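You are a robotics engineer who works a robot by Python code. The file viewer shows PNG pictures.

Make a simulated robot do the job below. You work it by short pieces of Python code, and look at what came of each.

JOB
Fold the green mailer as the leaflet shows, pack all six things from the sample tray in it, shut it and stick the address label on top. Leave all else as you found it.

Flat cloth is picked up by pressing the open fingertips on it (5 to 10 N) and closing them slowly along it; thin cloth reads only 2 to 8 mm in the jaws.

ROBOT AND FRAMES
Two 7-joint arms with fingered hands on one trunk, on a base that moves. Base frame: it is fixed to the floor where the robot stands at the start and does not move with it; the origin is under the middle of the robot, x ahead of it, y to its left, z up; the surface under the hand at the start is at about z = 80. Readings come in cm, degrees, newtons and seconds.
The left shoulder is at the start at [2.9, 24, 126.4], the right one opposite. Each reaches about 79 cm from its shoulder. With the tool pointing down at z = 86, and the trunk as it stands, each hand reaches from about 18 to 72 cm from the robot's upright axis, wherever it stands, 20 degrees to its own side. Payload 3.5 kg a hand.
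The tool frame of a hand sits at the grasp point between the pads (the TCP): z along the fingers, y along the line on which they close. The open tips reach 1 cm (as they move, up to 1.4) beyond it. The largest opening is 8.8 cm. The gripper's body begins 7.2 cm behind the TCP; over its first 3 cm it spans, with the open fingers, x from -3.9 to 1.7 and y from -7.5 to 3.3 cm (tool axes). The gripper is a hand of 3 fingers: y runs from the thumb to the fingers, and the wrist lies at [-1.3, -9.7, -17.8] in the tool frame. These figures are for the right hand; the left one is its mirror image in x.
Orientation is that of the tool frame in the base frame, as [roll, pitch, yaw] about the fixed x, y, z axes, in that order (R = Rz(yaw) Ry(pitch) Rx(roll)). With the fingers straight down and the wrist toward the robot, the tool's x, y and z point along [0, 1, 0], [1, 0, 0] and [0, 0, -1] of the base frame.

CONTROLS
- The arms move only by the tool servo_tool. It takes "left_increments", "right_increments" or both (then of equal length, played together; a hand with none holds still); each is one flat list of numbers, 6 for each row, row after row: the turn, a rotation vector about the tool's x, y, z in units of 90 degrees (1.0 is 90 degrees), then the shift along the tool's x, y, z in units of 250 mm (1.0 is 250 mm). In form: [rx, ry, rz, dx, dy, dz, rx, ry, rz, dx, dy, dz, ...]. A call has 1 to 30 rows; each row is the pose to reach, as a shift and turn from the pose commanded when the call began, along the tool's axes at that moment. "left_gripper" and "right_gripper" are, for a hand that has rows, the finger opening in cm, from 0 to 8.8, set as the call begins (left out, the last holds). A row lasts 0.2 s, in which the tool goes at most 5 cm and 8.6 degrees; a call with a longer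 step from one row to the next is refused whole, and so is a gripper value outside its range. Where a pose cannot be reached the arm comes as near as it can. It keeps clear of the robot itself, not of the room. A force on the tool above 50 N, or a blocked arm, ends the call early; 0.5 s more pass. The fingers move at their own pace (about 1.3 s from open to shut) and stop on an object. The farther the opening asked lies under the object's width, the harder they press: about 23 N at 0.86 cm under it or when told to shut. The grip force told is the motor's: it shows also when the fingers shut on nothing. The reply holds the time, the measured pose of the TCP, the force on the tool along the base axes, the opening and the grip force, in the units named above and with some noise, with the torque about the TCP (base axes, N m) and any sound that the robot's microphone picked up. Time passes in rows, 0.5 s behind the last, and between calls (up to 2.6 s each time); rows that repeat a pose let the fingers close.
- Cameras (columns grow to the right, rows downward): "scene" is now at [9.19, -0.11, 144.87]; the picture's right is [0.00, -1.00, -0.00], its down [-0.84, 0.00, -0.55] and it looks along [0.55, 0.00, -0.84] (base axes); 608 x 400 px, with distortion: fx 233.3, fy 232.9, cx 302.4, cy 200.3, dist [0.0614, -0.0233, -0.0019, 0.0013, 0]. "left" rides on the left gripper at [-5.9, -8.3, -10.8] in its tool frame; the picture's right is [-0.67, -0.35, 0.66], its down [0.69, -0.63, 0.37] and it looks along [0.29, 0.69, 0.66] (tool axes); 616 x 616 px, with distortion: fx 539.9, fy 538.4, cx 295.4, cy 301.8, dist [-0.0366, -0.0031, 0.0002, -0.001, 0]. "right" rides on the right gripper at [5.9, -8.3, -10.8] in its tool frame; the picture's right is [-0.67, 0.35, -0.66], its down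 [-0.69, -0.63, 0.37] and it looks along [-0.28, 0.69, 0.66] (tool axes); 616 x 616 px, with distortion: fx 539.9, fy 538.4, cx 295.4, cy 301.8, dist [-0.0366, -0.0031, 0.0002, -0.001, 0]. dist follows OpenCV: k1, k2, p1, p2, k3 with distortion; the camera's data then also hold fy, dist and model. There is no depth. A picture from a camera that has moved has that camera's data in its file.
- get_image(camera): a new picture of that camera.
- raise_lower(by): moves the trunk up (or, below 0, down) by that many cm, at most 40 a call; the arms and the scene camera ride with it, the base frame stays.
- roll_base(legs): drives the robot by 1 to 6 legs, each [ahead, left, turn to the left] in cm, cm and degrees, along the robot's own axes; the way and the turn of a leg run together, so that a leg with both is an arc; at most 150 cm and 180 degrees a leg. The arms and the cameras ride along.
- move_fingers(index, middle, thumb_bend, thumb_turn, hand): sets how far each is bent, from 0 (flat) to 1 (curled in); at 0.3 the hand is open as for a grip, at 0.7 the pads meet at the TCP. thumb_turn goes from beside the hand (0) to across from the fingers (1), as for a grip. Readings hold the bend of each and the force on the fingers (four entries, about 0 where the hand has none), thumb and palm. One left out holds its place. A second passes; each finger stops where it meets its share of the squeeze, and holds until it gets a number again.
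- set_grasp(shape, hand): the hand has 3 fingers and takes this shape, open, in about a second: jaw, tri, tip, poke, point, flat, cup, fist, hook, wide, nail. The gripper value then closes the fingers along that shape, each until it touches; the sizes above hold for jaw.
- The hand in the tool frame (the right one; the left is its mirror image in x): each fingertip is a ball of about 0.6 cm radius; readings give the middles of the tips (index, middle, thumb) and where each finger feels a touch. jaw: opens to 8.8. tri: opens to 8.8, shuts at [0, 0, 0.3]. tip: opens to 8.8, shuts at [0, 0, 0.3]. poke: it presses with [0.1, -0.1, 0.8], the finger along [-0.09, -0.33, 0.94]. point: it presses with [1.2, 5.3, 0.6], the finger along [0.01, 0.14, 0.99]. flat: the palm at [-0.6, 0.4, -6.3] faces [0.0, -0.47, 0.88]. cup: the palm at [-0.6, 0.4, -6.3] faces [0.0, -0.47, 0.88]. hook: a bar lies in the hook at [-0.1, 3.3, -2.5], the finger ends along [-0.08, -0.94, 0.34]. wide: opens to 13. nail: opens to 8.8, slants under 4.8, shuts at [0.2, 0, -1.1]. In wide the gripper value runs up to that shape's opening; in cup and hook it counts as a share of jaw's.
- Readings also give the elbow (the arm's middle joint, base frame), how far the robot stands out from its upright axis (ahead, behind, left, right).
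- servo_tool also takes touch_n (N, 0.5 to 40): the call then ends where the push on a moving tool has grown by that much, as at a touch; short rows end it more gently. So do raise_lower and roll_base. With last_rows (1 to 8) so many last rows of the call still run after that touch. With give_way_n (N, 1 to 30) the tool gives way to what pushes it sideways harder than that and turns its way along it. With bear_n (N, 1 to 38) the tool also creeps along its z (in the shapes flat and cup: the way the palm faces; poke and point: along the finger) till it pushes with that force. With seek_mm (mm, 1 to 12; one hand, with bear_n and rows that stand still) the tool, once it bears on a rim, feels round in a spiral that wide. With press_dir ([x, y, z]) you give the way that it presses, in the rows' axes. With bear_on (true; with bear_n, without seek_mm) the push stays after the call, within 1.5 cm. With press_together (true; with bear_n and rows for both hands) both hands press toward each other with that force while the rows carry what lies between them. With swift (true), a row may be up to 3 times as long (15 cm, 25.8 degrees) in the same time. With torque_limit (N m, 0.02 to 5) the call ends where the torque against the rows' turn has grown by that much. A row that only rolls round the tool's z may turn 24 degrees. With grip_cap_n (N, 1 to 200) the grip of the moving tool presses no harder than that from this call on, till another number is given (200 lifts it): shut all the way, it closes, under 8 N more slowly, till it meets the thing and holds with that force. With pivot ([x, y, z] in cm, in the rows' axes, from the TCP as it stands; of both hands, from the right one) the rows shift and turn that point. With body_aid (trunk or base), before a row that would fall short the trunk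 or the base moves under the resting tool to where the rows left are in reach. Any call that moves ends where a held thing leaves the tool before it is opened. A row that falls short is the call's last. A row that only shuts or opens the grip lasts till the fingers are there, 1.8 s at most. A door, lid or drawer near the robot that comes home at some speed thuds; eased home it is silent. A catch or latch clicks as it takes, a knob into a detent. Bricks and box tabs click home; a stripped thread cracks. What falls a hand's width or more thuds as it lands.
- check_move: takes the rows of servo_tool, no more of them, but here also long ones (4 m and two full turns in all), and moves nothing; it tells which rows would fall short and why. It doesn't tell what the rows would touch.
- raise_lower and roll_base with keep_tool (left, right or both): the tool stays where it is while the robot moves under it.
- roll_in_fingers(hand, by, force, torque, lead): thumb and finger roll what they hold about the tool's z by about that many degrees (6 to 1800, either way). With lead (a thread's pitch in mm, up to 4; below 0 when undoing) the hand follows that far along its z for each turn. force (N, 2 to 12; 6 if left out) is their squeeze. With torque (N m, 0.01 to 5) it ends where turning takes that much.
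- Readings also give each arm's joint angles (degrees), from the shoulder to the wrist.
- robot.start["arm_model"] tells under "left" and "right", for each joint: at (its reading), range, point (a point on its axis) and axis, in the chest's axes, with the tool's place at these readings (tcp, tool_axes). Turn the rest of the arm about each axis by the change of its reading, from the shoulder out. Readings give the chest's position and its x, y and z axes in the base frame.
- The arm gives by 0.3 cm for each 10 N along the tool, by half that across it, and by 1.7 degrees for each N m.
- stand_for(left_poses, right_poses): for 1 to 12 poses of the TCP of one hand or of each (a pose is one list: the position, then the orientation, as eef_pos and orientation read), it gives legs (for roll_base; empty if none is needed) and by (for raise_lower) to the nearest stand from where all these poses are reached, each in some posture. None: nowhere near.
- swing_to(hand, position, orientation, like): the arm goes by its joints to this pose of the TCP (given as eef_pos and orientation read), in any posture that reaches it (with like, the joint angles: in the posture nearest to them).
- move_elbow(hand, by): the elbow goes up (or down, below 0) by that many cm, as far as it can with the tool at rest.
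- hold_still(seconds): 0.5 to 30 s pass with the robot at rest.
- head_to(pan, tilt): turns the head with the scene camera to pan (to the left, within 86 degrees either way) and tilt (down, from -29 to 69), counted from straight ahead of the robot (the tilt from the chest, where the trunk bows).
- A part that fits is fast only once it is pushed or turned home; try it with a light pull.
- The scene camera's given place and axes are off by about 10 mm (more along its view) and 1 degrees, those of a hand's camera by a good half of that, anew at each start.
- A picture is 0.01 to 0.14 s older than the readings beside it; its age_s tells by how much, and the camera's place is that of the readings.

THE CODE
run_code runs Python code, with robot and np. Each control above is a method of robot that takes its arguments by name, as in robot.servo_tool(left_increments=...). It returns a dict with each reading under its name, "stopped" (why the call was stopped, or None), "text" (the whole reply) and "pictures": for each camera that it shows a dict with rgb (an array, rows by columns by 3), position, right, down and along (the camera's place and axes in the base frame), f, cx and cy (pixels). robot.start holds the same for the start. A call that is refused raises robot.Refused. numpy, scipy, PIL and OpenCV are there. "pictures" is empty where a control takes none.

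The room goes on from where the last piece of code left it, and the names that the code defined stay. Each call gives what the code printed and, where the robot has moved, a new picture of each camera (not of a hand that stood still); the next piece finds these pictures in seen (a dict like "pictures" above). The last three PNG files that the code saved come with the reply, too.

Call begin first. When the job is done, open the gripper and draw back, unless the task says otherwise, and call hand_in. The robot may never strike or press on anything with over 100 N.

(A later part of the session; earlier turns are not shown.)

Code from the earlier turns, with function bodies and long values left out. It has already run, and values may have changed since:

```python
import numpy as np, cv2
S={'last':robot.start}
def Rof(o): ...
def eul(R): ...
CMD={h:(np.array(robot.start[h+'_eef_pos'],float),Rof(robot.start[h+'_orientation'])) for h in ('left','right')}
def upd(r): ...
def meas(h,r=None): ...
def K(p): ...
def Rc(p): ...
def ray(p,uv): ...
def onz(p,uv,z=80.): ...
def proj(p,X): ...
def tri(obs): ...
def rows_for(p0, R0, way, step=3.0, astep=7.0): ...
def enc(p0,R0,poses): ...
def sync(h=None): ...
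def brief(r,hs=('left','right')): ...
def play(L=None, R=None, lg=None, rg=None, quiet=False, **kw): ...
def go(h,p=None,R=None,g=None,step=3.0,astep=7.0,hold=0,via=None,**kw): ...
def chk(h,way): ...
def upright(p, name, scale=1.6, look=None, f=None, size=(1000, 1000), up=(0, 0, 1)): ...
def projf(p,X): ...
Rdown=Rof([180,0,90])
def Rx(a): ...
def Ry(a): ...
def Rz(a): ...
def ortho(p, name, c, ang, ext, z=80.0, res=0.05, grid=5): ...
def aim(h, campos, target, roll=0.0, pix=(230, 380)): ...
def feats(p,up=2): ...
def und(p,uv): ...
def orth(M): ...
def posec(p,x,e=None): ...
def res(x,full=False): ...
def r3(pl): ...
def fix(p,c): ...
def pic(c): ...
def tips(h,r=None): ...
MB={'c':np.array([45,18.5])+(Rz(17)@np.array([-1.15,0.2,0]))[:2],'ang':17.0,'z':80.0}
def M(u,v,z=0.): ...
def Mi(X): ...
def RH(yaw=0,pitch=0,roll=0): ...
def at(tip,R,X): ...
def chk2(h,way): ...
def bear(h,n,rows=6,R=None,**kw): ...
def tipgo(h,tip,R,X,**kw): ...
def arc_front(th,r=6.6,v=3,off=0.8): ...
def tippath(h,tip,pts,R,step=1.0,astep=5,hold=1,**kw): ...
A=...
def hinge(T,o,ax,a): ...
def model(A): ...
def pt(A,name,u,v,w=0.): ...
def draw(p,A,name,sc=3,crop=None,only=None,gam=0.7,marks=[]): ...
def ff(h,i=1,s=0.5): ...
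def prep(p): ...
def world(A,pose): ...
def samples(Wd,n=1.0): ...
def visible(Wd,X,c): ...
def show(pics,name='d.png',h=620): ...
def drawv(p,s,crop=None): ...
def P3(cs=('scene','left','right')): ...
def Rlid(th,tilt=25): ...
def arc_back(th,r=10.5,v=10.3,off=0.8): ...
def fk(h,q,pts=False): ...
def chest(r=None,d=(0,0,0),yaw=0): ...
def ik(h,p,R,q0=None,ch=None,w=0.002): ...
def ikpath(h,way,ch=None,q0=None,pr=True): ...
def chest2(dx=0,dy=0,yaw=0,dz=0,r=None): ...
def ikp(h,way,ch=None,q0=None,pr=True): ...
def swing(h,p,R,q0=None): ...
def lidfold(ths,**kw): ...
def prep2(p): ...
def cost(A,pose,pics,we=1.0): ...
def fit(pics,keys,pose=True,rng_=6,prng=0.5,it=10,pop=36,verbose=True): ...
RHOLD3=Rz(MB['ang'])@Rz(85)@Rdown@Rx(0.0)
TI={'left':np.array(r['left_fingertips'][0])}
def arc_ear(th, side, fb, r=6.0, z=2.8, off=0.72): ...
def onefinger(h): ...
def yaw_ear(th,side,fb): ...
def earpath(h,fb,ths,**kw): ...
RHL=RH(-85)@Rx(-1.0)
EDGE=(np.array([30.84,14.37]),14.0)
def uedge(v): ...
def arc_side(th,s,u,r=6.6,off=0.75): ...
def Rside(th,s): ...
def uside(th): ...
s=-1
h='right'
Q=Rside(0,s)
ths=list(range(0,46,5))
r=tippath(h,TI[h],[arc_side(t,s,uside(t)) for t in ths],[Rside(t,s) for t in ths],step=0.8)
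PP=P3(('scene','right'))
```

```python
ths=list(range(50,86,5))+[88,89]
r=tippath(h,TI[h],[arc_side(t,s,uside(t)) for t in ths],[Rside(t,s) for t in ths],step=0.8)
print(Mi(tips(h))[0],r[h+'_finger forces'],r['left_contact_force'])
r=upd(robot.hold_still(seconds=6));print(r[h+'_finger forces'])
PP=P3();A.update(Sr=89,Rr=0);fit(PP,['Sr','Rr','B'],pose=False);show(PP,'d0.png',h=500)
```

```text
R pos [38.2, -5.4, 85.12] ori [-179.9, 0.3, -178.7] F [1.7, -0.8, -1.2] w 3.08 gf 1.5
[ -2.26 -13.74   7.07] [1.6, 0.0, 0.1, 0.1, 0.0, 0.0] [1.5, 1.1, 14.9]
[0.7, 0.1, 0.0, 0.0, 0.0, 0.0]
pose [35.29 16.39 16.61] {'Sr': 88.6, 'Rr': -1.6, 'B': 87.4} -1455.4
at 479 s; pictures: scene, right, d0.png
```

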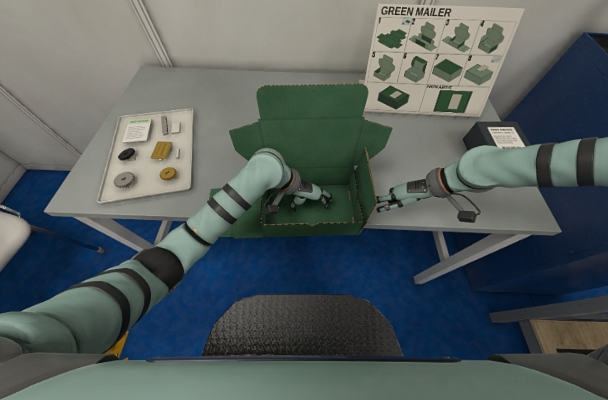

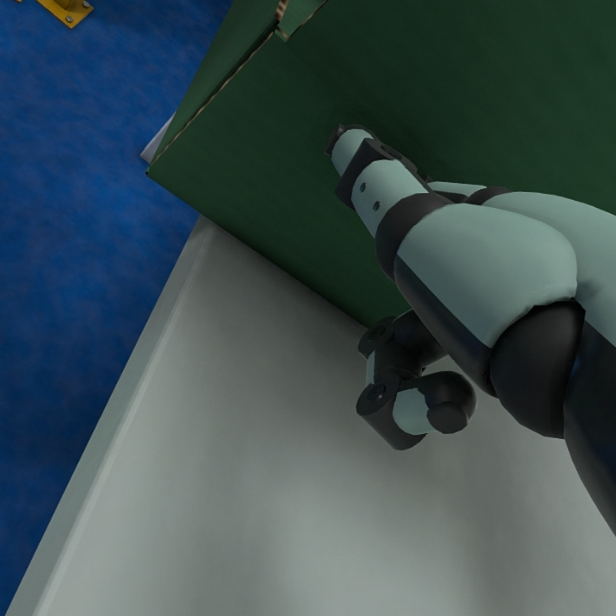

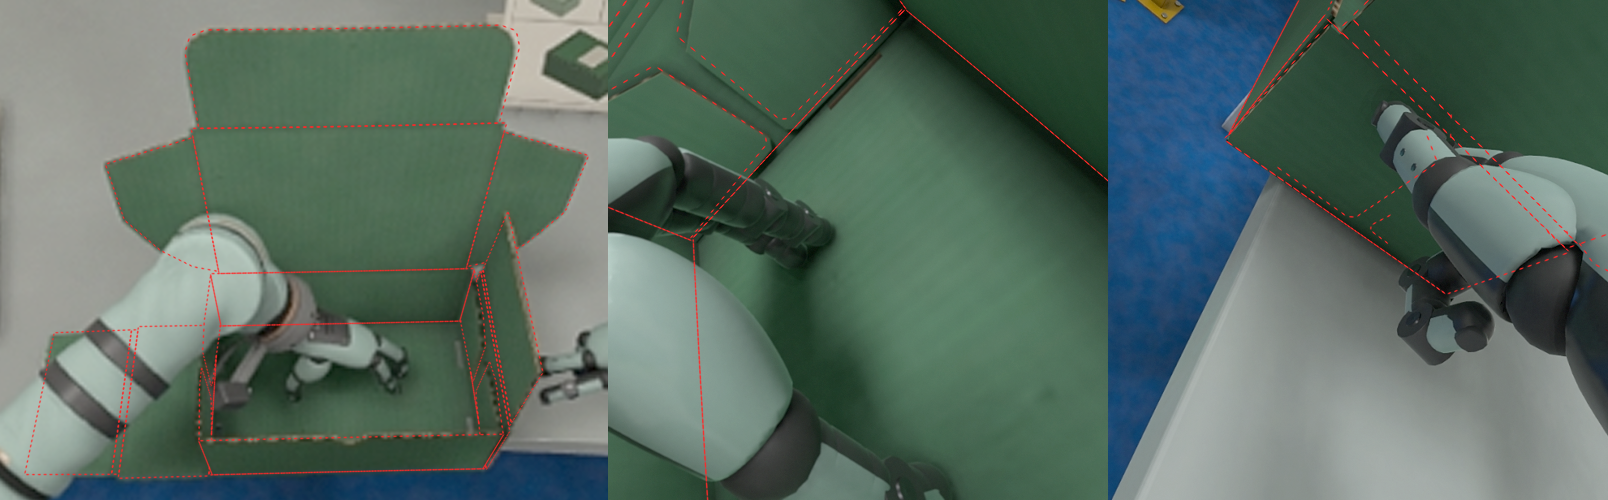

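```python
ths=list(range(84,49,-7))
r=tippath(h,TI[h],[arc_side(t,s,-2) for t in ths],Rside(80,s),step=1.5,quiet=True)
r=tipgo('right',TI['right'],RH(60),(-12,-26,8),quiet=True)
r=go('left',M(-1,0,14),RHL,step=2,quiet=True)
r=go('left',M(-4,32,14),RH(-60),quiet=True)
onefinger('left');upd(robot.set_grasp(shape='jaw',hand='right'))
r=go('right',M(-14,-22,18),RH(30),g=4,quiet=True)
PP=P3();A.update(Sr=63);fit(PP,['Sr','Rr','B','F','L'],it=7);show(PP,'d0.png',h=500)
RHR=RH(25)
chk2('right',[(M(-6,-6,17),RHR),(M(1,2,14),RHR),(M(1,2,1.3),RHR)])
```

```text
[[-0.97, 8.15, -2.16], [0.79, -1.24, -0.42], [-3.44, 4.77, -3.88]] [0.0, 0.77, 0.34, 0.24]
pose [35.24 16.37 16.83] {'Sr': 64.7, 'Rr': 1.1, 'B': 86.8, 'F': 89.3, 'L': 1.3} -3310.4
right hand would fall short: row 1, 2, 3 (row 1: joint 1, 4 at its end (1 is at the shoulder); short by 17.2 cm and 10.0 degrees; another posture of the arm reaches the last pose; with body_aid the robot looks for a place from which the rows are in reach)
at 499 s; pictures: scene, right, left, d0.png
```

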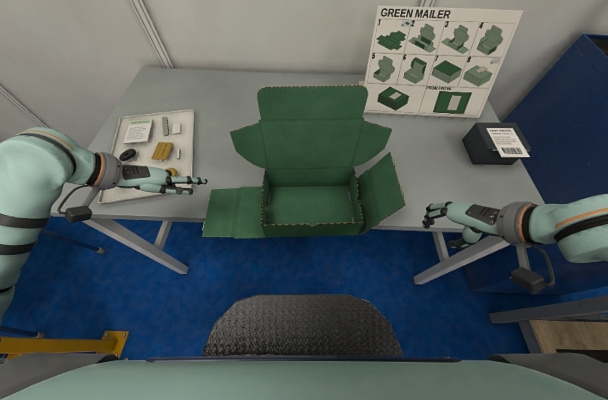

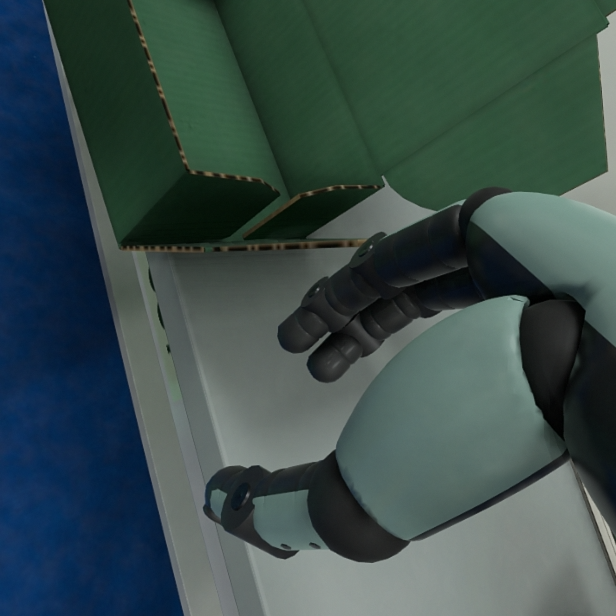

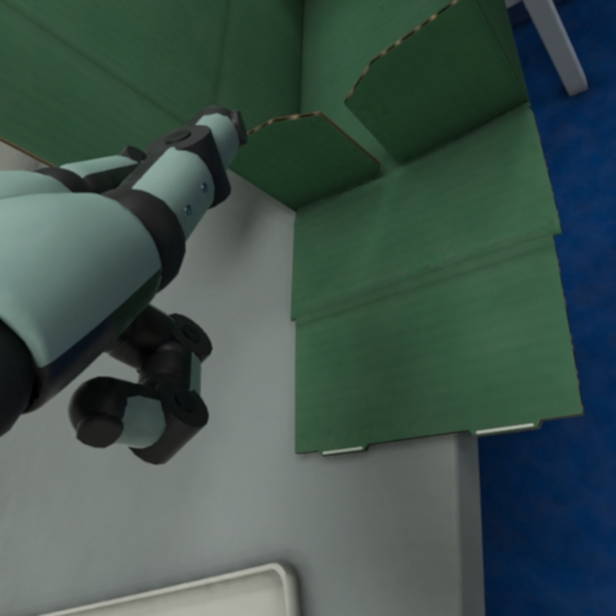

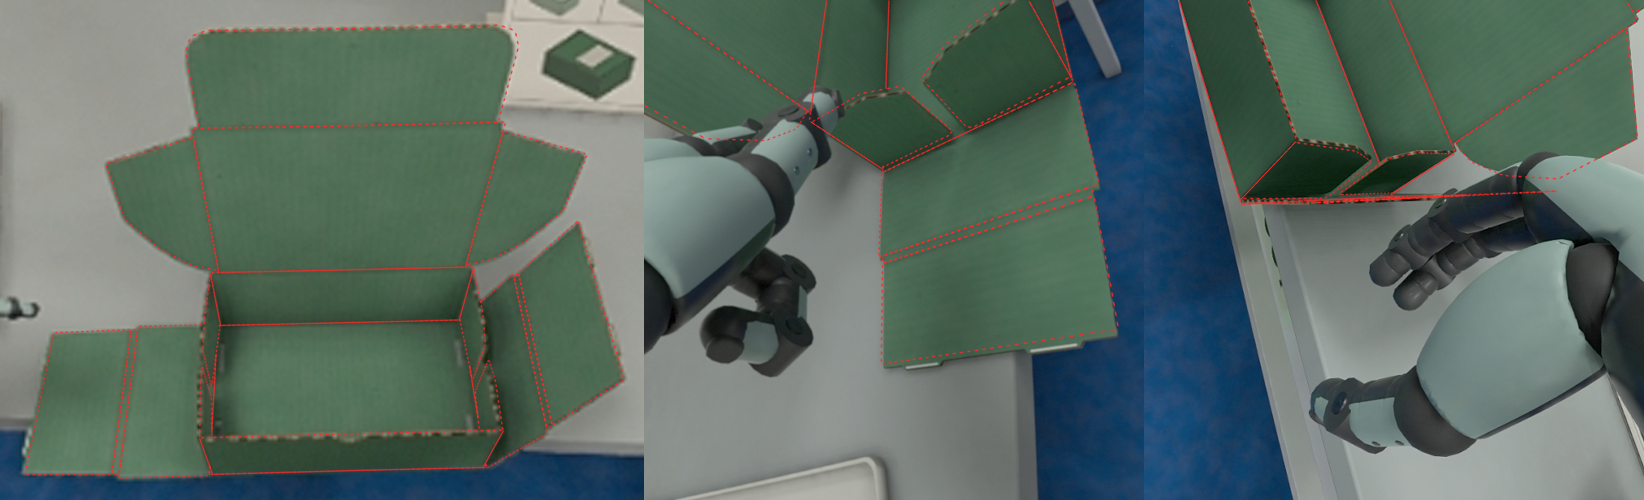

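```python
_play=play
def play(L=None,R=None,lg=None,rg=None,quiet=False,**kw):
    r=_play(L,R,lg,rg,quiet,**kw)
    if quiet and (r['stopped'] or 'short' in r['text'] or 'click' in r['text'] or 'thud' in r['text']): brief(r,[h for h,W in (('left',L),('right',R)) if W])
    if 'short by' in r['text']:
        for h,W in (('left',L),('right',R)):
            if W: sync(h)
    return r
sync();print(Mi(CMD['right'][0]),S['last']['right_joint angles'],Mi(S['last']['right_elbow']),S['last']['left_joint angles'],Mi(S['last']['left_elbow']))
r=upd(robot.raise_lower(by=6));sync();print(r['stopped'],r['chest position'],Mi(CMD['right'][0]),Mi(CMD['left'][0]))
ikp('right',[(M(-4,-34,22),RH(30)),(M(-6,-6,18),RHR),(M(1,2,14),RHR),(M(1,2,1.3),RHR)])
```

```text
[-14.59 -24.32  15.76] [-62.1, 108.8, 38.4, 144.1, 57.4, -29.5, 47.3] [-37.82 -49.27  49.12] [7.8, 51.3, 4.3, 121.3, 107.3, -99.9, 1.3] [-32.86  51.1   21.4 ]
None [-8.09, 7.24, 126.19] [-14.36 -24.23  21.73] [-3.8 32.1 19.9]
[  10   33   23  117   99 -123   20] err 0.0 0 elb [-34. -37.  22.] w5 [-12. -40.  40.] w6 [ -9. -38.  35.]
[  12    7  -22  131   53 -124   49] err 0.0 0 elb [-33. -23.  17.] w5 [-14. -11.  36.] w6 [-11. -10.  31.]
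[  24    3  -30  106   39 -104   47] err 0.0 0 elb [-27. -20.  19.] w5 [-7. -3. 32.] w6 [-4. -2. 27.]
[ 20   8 -38  89  26 -73  40] err 0.0 0 elb [-29. -22.  18.] w5 [-7. -3. 19.] w6 [-4. -2. 15.]
at 500 s; pictures: scene, right, left
```

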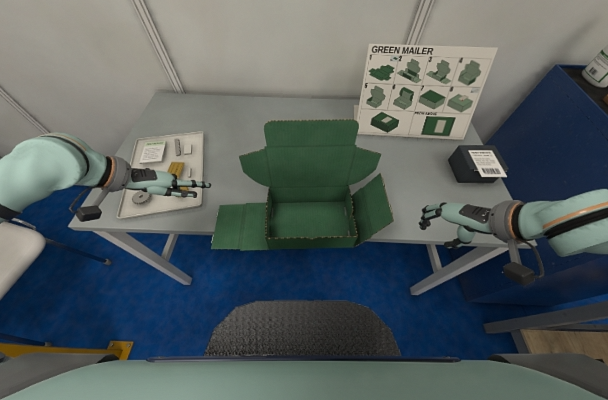

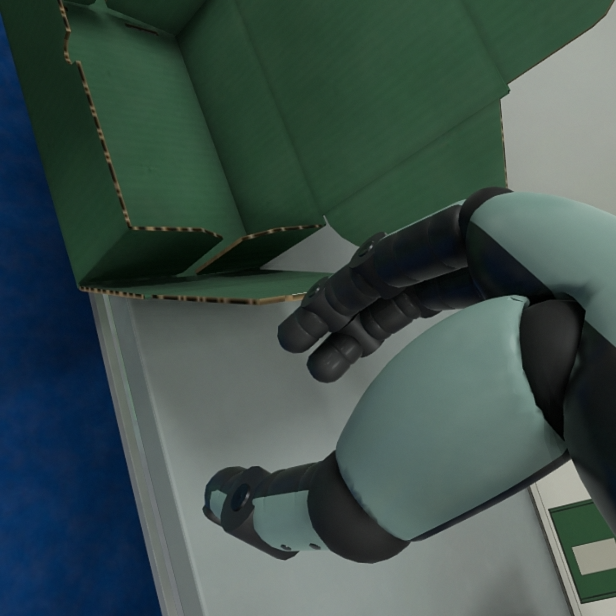

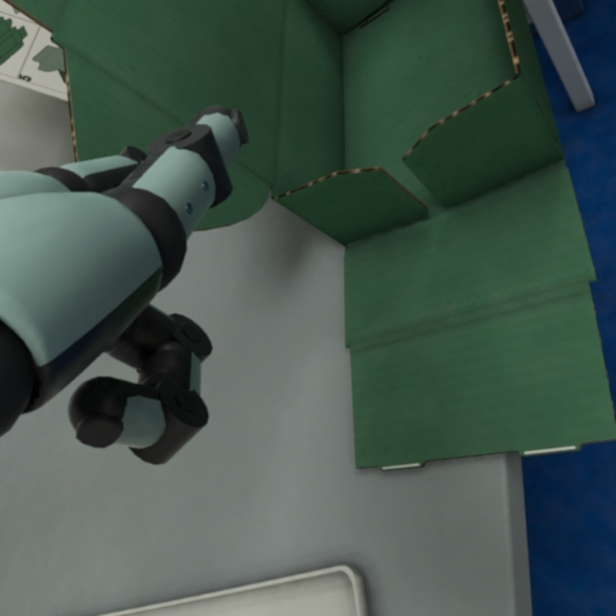

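```python
r=go('right',M(-8,-42,25),RH(35))
r=swing('right',M(-4,-40,25),RH(30),[10,33,23,117,99,-123,20])
r=go('right',M(-4,-8,22),RHR)
r=go('right',M(0.5,2,14),RHR)
r=go('right',M(0.5,2,3),RHR,step=2,quiet=True)
r=go('right',M(0.5,2,1.5),RHR,step=0.5,quiet=True,touch_n=5)
r=bear('right',13);print(Mi(tips('right')),r['right_finger forces'],r['right_joint angles'])
s=1;h='left';Q=Rside(0,s)
TI[h]=np.array(S['last']['left_fingertips'][0])
def uside(th): return np.interp(th,[0,30,75],[-6.7,-6.7,-2])
chk2(h,[(at(TI[h],Q,M(-12,s*25,6)),Q),(at(TI[h],Q,M(-11.5,s*21,-1.9)),Q),(at(TI[h],Q,M(-6.7,s*19.2,-1.9)),Q)]+[(at(TI[h],Rside(t,s),M(*arc_side(t,s,uside(t)))),Rside(t,s)) for t in (20,50,90)])
```

```text
R pos [39.72, -26.12, 105.12] ori [-179.9, -0.1, 142.1] F [0.3, -0.2, 1.0] w 4.07 gf 0.1
swing q [  12.   41.   29.  109.  108. -125.   16.] 0.0 0.0 elb [-34. -41.  25.]
R pos [42.85, -23.16, 105.18] ori [-179.9, 0.1, 137.0] F [-0.2, 0.4, 0.0] w 4.07 gf 0.0
[9.5, 45.2, 26.4, 109.7, 107.8, -119.0, 15.1]
R pos [33.74, 7.73, 101.99] ori [-179.9, 0.0, 132.1] F [-0.7, 0.1, 0.4] w 4.07 gf 0.1
R pos [35.06, 18.37, 93.93] ori [180.0, -0.1, 132.1] F [0.4, 0.0, 0.3] w 4.07 gf 0.0
R pos [35.17, 18.58, 81.33] ori [-179.9, -0.1, 132.1] F [0.0, -0.1, 11.5] w 3.93 gf 0.1
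[[ 2.66  3.77  0.98]
 [ 3.3   2.45  1.06]
 [-1.71  0.99  0.99]] [0.1, 3.8, 0.0, 0.0, 8.2, 0.1] [24.6, 13.5, -46.3, 90.0, 28.5, -72.2, 49.2]
every row is in reach
at 514 s; pictures: scene, right
```

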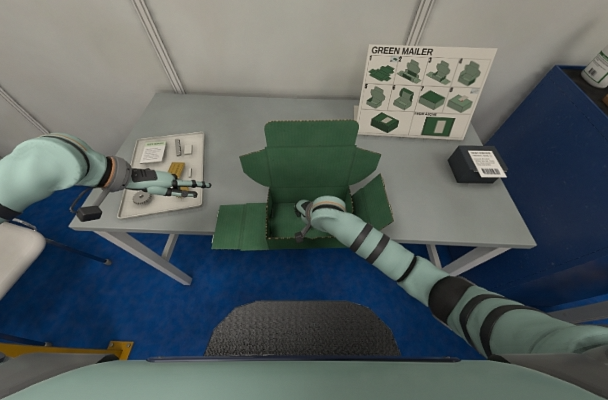

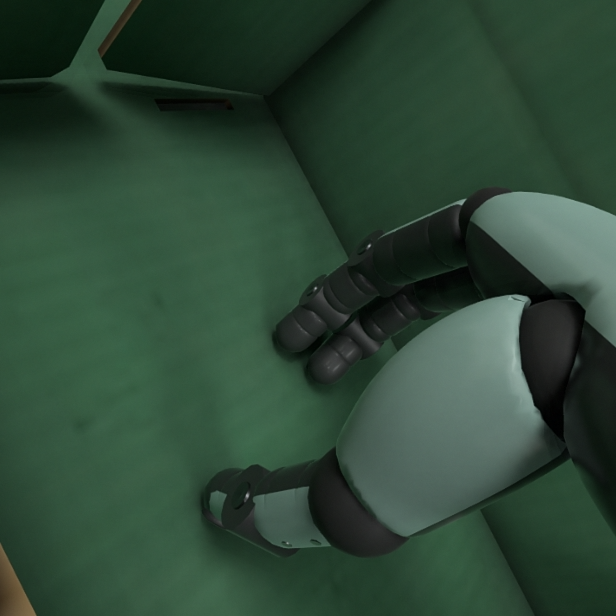

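```python
TI[h]=np.array(upd(robot.hold_still(seconds=0.5))['left_fingertips'][0]);print(S['last']['left_fingertips'])
r=tipgo(h,TI[h],Q,(-12.5,s*25,6),quiet=True)
r=tipgo(h,TI[h],Q,(-11.5,s*21,-1.9),step=1.5,touch_n=4)
r=tipgo(h,TI[h],Q,(-6.7,s*19.2,-1.9),step=0.8,touch_n=4)
ths=list(range(0,86,5))+[88,89]
r=tippath(h,TI[h],[arc_side(t,s,uside(t)) for t in ths],[Rside(t,s) for t in ths],step=0.8)
print(Mi(tips(h))[0],r[h+'_finger forces'],r['right_contact_force'])
r=upd(robot.hold_still(seconds=6));print(r[h+'_finger forces'])
PP=P3();A.update(Sl=89,Rl=0);fit(PP,['Sl','Rl','B'],it=5);show(PP,'d0.png',h=500)
```

```text
[[-0.97, 8.15, -2.16], [0.8, -0.6, -4.75], [-3.28, 4.77, -3.97]]
L pos [11.52, 37.04, 74.56] ori [170.2, 0.0, 64.5] F [0.1, -0.9, 0.0] w 3.03 gf 0.1
L pos [16.66, 36.87, 74.53] ori [170.1, 0.0, 64.5] F [-1.2, 0.4, -0.9] w 3.0 gf 0.1
L pos [25.91, 36.03, 84.55] ori [-179.9, 0.4, 31.4] F [-1.0, 2.0, -1.3] w 3.03 gf 1.1
[-2.12 13.58  6.37] [2.5, 0.0, 0.1, 0.1, 0.0, 0.1] [0.6, 0.2, 12.6]
[2.3, 0.0, 0.0, 0.1, 0.1, 0.0]
pose [35.19 16.37 16.73] {'Sl': 91.0, 'Rl': -1.2, 'B': 86.2} -1257.0
at 537 s; pictures: scene, left, d0.png
```

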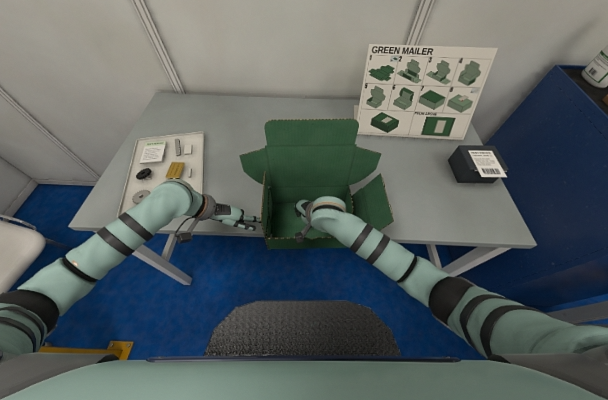

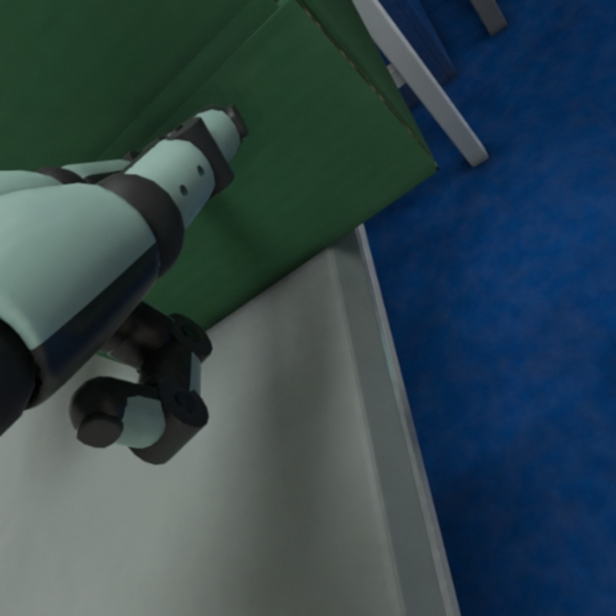

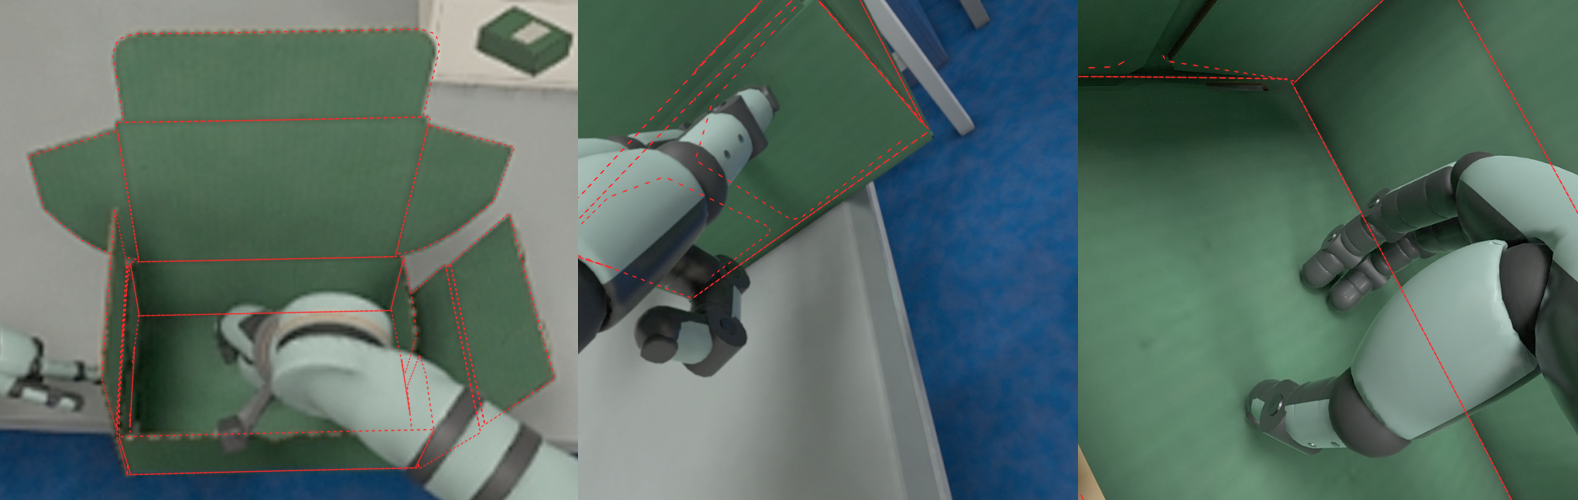

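```python
ths=list(range(84,49,-7))
r=tippath(h,TI[h],[arc_side(t,s,-2) for t in ths],Rside(80,s),step=1.5,quiet=True)
r=tipgo('left',TI['left'],RH(-80),(-2,33,12),quiet=True)
r=go('right',M(0.5,2,3),RHR,quiet=True)
r=go('right',M(0.5,-3.5,3),RHR,step=2,quiet=True)
r=go('right',M(0.5,-3.5,1.5),RHR,step=0.5,quiet=True)
r=bear('right',14);print(Mi(tips('right')),r['right_finger forces'])
upd(robot.set_grasp(shape='jaw',hand='left'));upd(robot.hold_still(seconds=1))
FT={}
for b in (0.2,0.3,0.4,0.5,0.6,0.7):
    upd(robot.move_fingers(index=b,middle=b,thumb_bend=0.7 if b<0.65 else 0.6,hand='left'));r=upd(robot.hold_still(seconds=0.7))
    FT[b]=np.array(r['left_fingertips']);print(b,r['left_fingertips'],r['left_bend'])
upd(robot.move_fingers(index=0.3,middle=0.3,thumb_bend=0.7,hand='left'));r=upd(robot.hold_still(seconds=1));print(r['left_fingertips'])
```

```text
R pos [36.52, 13.04, 81.17] ori [179.7, 0.1, 131.4] F [0.4, -1.5, 14.1] w 3.79 gf 0.1
[[ 2.36 -2.08  0.82]
 [ 3.04 -3.4   0.68]
 [-2.15 -4.67  0.87]] [5.0, 1.5, 0.0, 0.0, 8.4, 0.0]
0.2 [[-0.68, 6.17, -0.32], [1.04, 6.39, 0.04], [-0.56, -0.67, 0.33]] [0.2, 0.2, 0.7, 0.98]
0.3 [[-0.53, 5.04, 0.17], [0.85, 4.97, 0.37], [-0.56, -0.67, 0.33]] [0.3, 0.3, 0.71, 0.98]
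0.4 [[-0.48, 3.9, 0.31], [0.87, 3.9, 0.43], [-0.56, -0.67, 0.33]] [0.4, 0.4, 0.71, 0.98]
0.5 [[-0.53, 2.85, 0.38], [0.95, 2.75, 0.35], [-0.56, -0.67, 0.33]] [0.5, 0.5, 0.7, 0.98]
0.6 [[-0.47, 1.75, 0.29], [0.86, 1.67, 0.45], [-0.56, -0.67, 0.33]] [0.59, 0.6, 0.69, 0.98]
0.7 [[-0.54, 0.58, 0.41], [0.84, 0.62, 0.24], [-0.43, -1.79, 0.27]] [0.69, 0.7, 0.6, 0.98]
[[-0.5, 4.78, 0.32], [0.87, 4.97, 0.31], [-0.51, -0.79, 0.27]]
at 561 s; pictures: scene, right, left
```

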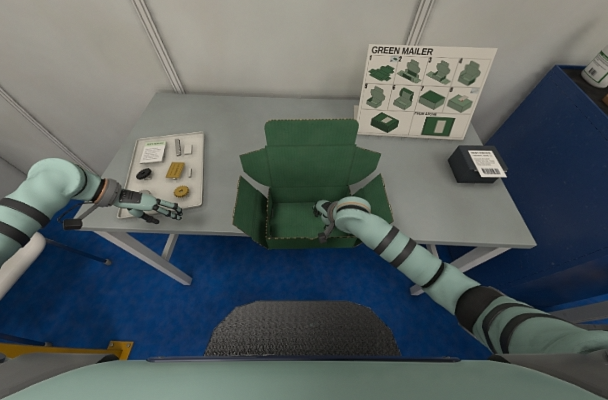

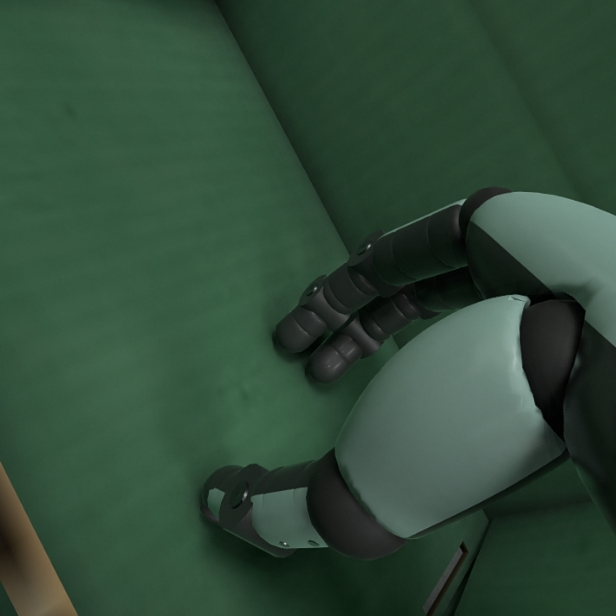

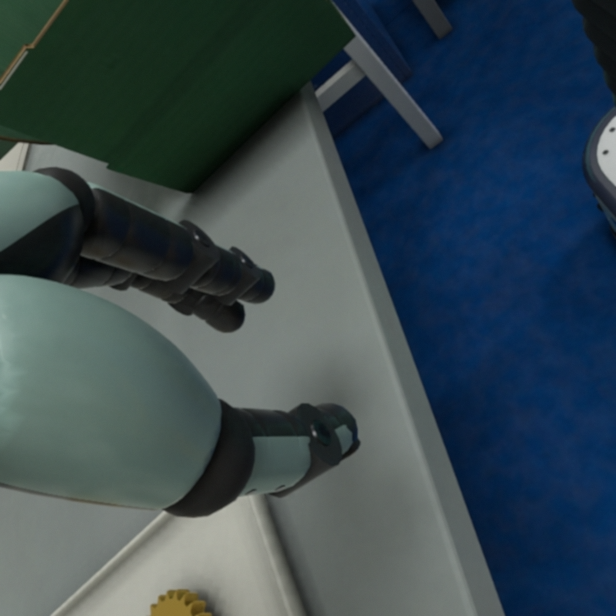

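```python
def SZ(s,sz,u=0.): return (u,s*(12.65-sz[0]),sz[1])
def Rroll(s,tau): return RH(-s*90,-tau)
def fin_inner(phi,r=4.8):
    t=np.radians(phi); return (r*np.sin(t)-0.8*np.cos(t),8.3+r*np.cos(t)+0.8*np.sin(t))
def fin_outer(th,r=12.95):
    t=np.radians(th); return (-r*np.cos(t)-0.85*np.sin(t),0.15+r*np.sin(t)-0.85*np.cos(t))
def phaseA(h,s):
    upd(robot.move_fingers(index=0.25,middle=0.25,thumb_bend=0.7,hand=h));r=upd(robot.hold_still(seconds=1))
    T=np.array(r[h+'_fingertips']);print(T);tf=T[:2].mean(0)
    pts=[SZ(s,fin_outer(t)) for t in range(52,91,5)]+[SZ(s,fin_inner(f)) for f in range(0,91,8)]+[SZ(s,fin_inner(90))]
    taus=[45]*8+[np.interp(f,[0,60],[45,24]) for f in range(0,91,8)]+[24]
    Rs=[Rroll(s,t) for t in taus]
    return tf,pts,Rs
h='left';s=1
tf,pts,Rs=phaseA(h,s)
chk2(h,[(at(tf,Q,M(*X)),Q) for X,Q in list(zip(pts,Rs))[::3]])
PP=P3(('scene','left'));A.update(Sl=65);fit(PP,['Sl','Sr'],it=5)
r=tipgo(h,tf,Rs[0],np.array(pts[0])+[0,s*2,0])
r=tippath(h,tf,pts[:15],Rs[:15],step=0.9)
print(Mi(tips(h)),r[h+'_finger forces'],r['right_contact_force'])
PP=P3();A.update(Sl=90,Rl=25,Il=25);fit(PP,['Rl','Il'],pose=False);show(PP,'d0.png',h=500)
```

```text
[[-0.67  5.47  0.07]
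 [ 0.93  5.69  0.29]
 [-0.51 -0.79  0.27]]
every row is in reach
pose [35.16 16.71 16.22] {'Sl': 66.9, 'Sr': 63.3} -1437.9
L pos [27.23, 42.68, 86.02] ori [134.9, 0.2, 16.4] F [1.2, 1.1, 0.7] w 4.66 gf 0.0
L pos [30.73, 30.44, 89.79] ori [151.3, -0.1, 16.6] F [0.2, 2.7, 1.9] w 4.66 gf 1.3
[[-0.94  9.69 12.46]
 [ 0.11  8.94 13.02]
 [-0.93 14.98  9.17]] [0.0, 2.4, 0.0, 0.0, 0.1, 0.0] [0.3, -1.5, 15.0]
pose [35.16 16.71 16.22] {'Rl': 21.6, 'Il': 24.8} -1523.2
at 571 s; pictures: scene, left, d0.png
```

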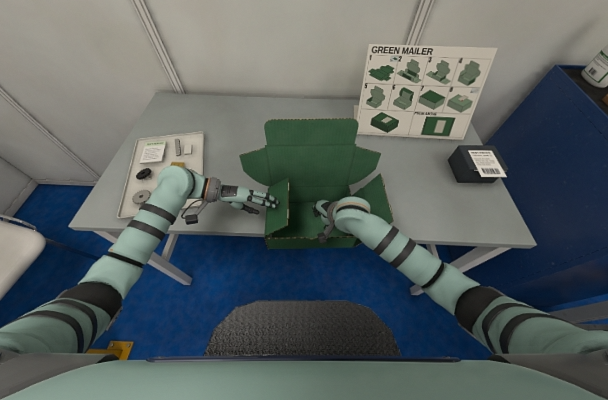

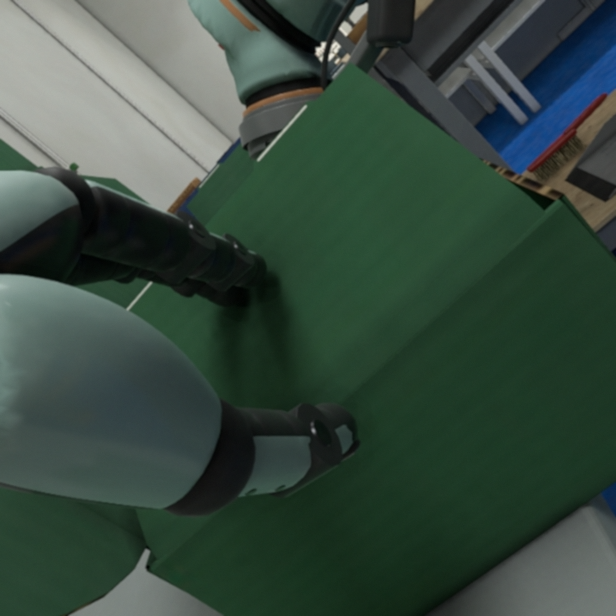

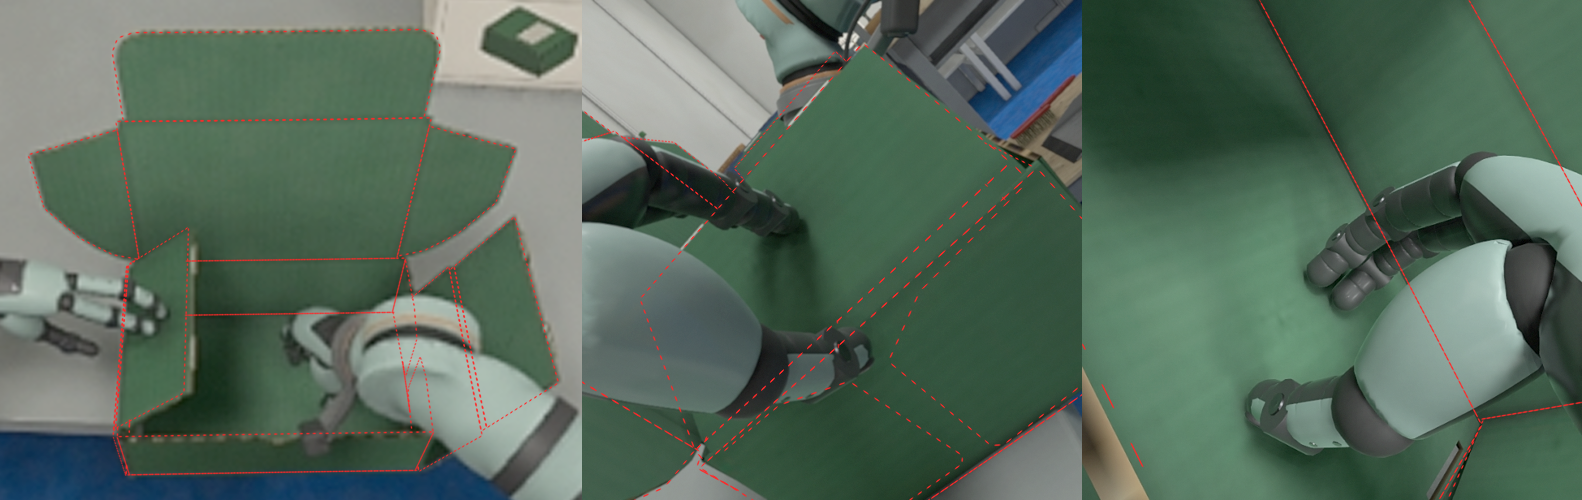

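```python
MB['c']=np.array([35.2,16.42]);MB['ang']=16.6
r=tippath(h,tf,pts[15:],Rs[15:],step=0.7,touch_n=8)
print(Mi(tips(h)),r[h+'_finger forces'],r[h+'_bend'],r['right_contact_force'])
PP=P3();A.update(Sl=90,Rl=55,Il=35);fit(PP,['Rl','Il'],pose=False);show(PP,'d0.png',h=500)
```

```text
L pos [31.14, 28.6, 87.04] ori [155.8, 0.0, 16.6] F [-3.1, 2.5, 0.5] w 5.02 gf 3.4
[[-1.05  7.56  9.61]
 [-0.13  7.27  9.41]
 [-0.7  13.31  6.72]] [0.0, 3.1, 0.1, 0.1, 2.5, 0.0] [0.22, 0.22, 0.68, 1.0] [0.8, -0.1, 13.9]
pose [35.2  16.42 16.6 ] {'Rl': 52.6, 'Il': 35.0} -1427.4
at 573 s; pictures: scene, left, d0.png
```

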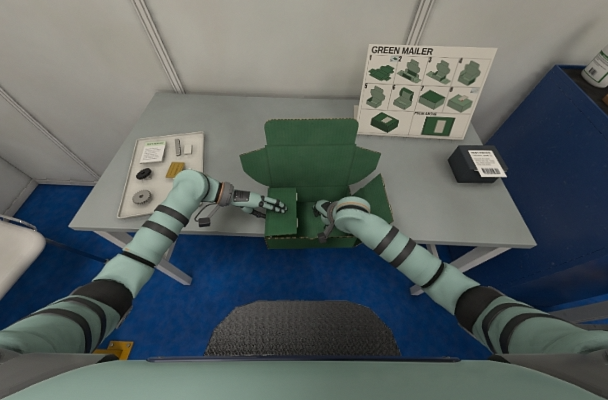

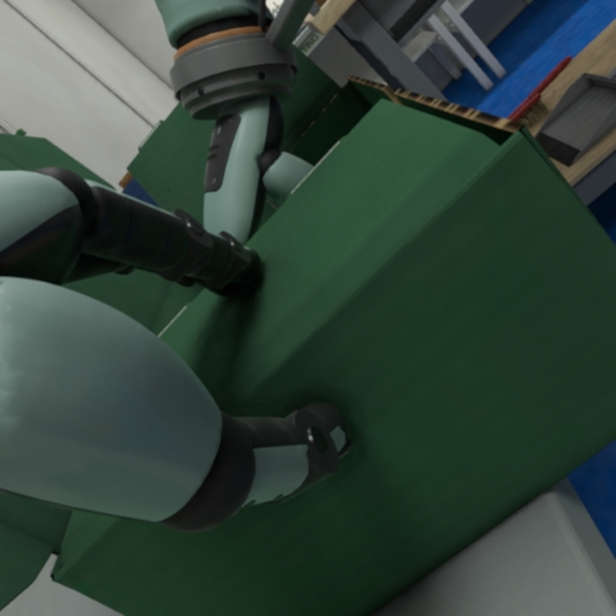

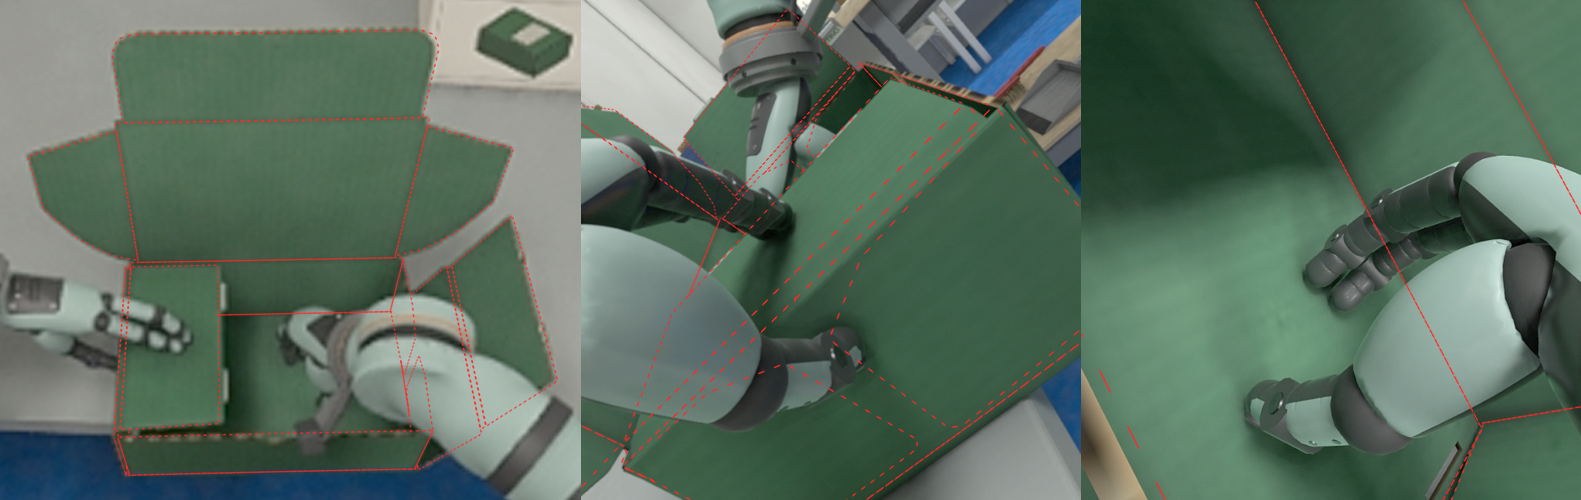

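```python
tt=np.array(S['last'][h+'_fingertips'][2]);print(tt)
tt=np.array([-0.5,-0.79,0.27])
pp=[SZ(s,(-0.85,z),-0.6) for z in np.linspace(6.6,5.6,7)];RR=[Rroll(s,t) for t in np.linspace(22,4,7)]
r=tippath(h,tt,pp,RR,step=0.5,astep=3,touch_n=8)
print(Mi(tips(h)),r[h+'_finger forces'],r[h+'_bend'],r['right_contact_force'])
r=upd(robot.move_fingers(index=0.36,middle=0.36,hand=h));brief(r,[h])
print(Mi(tips(h)),r[h+'_finger forces'],r[h+'_bend'],r['right_contact_force'])
PP=P3();A.update(Sl=90,Rl=80,Il=50);fit(PP,['Rl','Il'],pose=False);show(PP,'d0.png',h=500)
```

```text
[-0.29 -0.57  0.1 ]
L pos [31.44, 28.6, 85.86] ori [176.1, 0.0, 16.5] F [-2.1, 8.0, 0.3] w 4.37 gf 6.3
[[-0.67  7.18  6.33]
 [ 0.24  6.8   6.03]
 [-0.4  12.97  5.73]] [1.7, 1.8, 0.0, 0.0, 10.7, 0.0] [0.24, 0.23, 0.72, 1.0] [1.0, -2.7, 14.0]
L pos [31.38, 28.12, 85.95] ori [175.8, 0.1, 16.5] F [-0.6, -1.3, 1.6] w 3.9 gf 2.5
[[-0.89  7.59  6.15]
 [ 0.76  7.46  6.06]
 [-0.32 13.01  5.76]] [1.3, 1.4, 0.0, 0.1, 0.6, 0.0] [0.34, 0.32, 0.71, 1.0] [-0.1, -2.9, 15.1]
pose [35.2  16.42 16.6 ] {'Rl': 74.6, 'Il': 52.6} -1347.5
at 577 s; pictures: scene, left, d0.png
```

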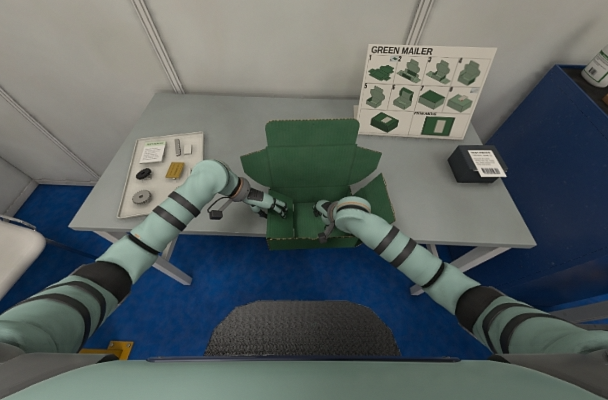

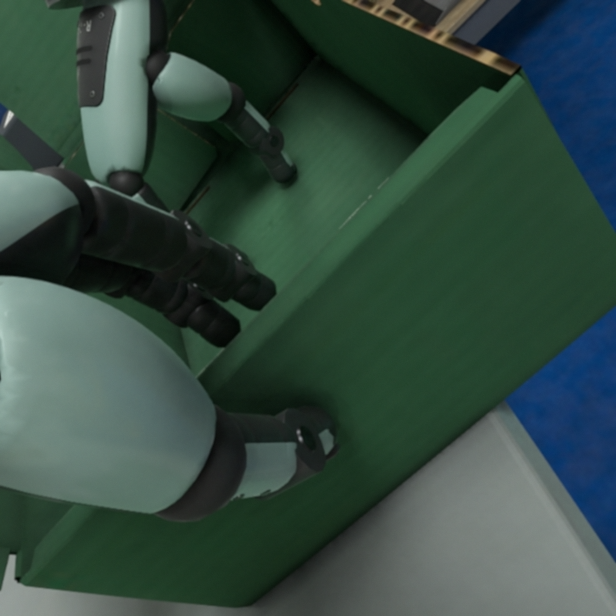

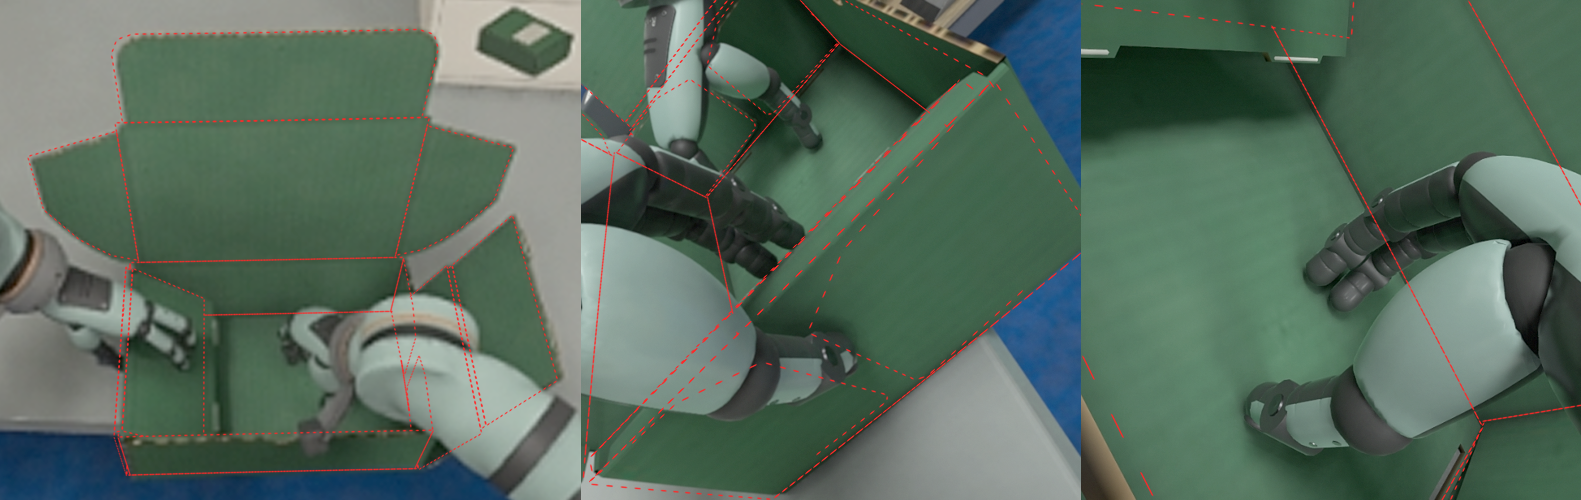

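```python
sync('left')
r=go(h,CMD[h][0]+[0,0,-1.1],CMD[h][1]@Rx(3) if False else CMD[h][1],step=0.4,touch_n=8)
print(Mi(tips(h)),r[h+'_finger forces'])
r=upd(robot.move_fingers(index=0.46,middle=0.46,hand=h));brief(r,[h]);print(Mi(tips(h)),r[h+'_finger forces'],r[h+'_bend'])
r=go(h,CMD[h][0]+[0,0,-0.9],step=0.4,touch_n=8)
r=upd(robot.move_fingers(index=0.54,middle=0.54,hand=h));brief(r,[h]);print(Mi(tips(h)),r[h+'_finger forces'],r[h+'_bend'])
MB['c']=M(0,-0.45)[:2]
PP=P3();A.update(Sl=90,Rl=88,Il=75);fit(PP,['Rl','Il'],it=5);show(PP,'d0.png',h=500)
```

```text
L pos [31.23, 28.44, 85.17] ori [175.8, 0.1, 16.5] F [-1.4, 1.2, 2.0] w 2.88 gf 4.1
STOPPED: stopped in row 3 (left hand): the force on the tool changed by as much as was asked; the commanded pose now lies on the row's line, as far along as the tool got
[[-0.76  8.44  5.15]
 [ 0.93  8.54  5.17]
 [-0.49 12.89  5.1 ]] [1.0, 1.9, 0.0, 0.1, 5.3, 0.1]
L pos [31.45, 28.2, 85.14] ori [175.9, 0.2, 16.8] F [3.0, -1.8, 0.7] w 2.54 gf 2.0
[[-0.87  9.09  5.11]
 [ 0.6   9.12  5.01]
 [-0.16 13.09  4.92]] [1.2, 2.2, 0.1, 0.1, 0.3, 0.0] [0.45, 0.46, 0.71, 1.0]
L pos [31.25, 28.34, 84.4] ori [175.7, 0.2, 16.6] F [0.7, 0.9, 5.1] w 2.13 gf 2.4
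L pos [31.4, 28.13, 84.37] ori [175.7, 0.2, 16.5] F [1.1, -2.4, 3.3] w 1.86 gf 3.3
[[-0.87  9.88  4.07]
 [ 0.71  9.88  4.17]
 [-0.19 13.14  4.14]] [2.5, 2.8, 0.0, 0.1, 1.3, 0.1] [0.53, 0.53, 0.68, 1.0]
pose [35.03 16.32 17.22] {'Rl': 99.1, 'Il': 85.7} -1342.1
at 582 s; pictures: scene, left, d0.png
```

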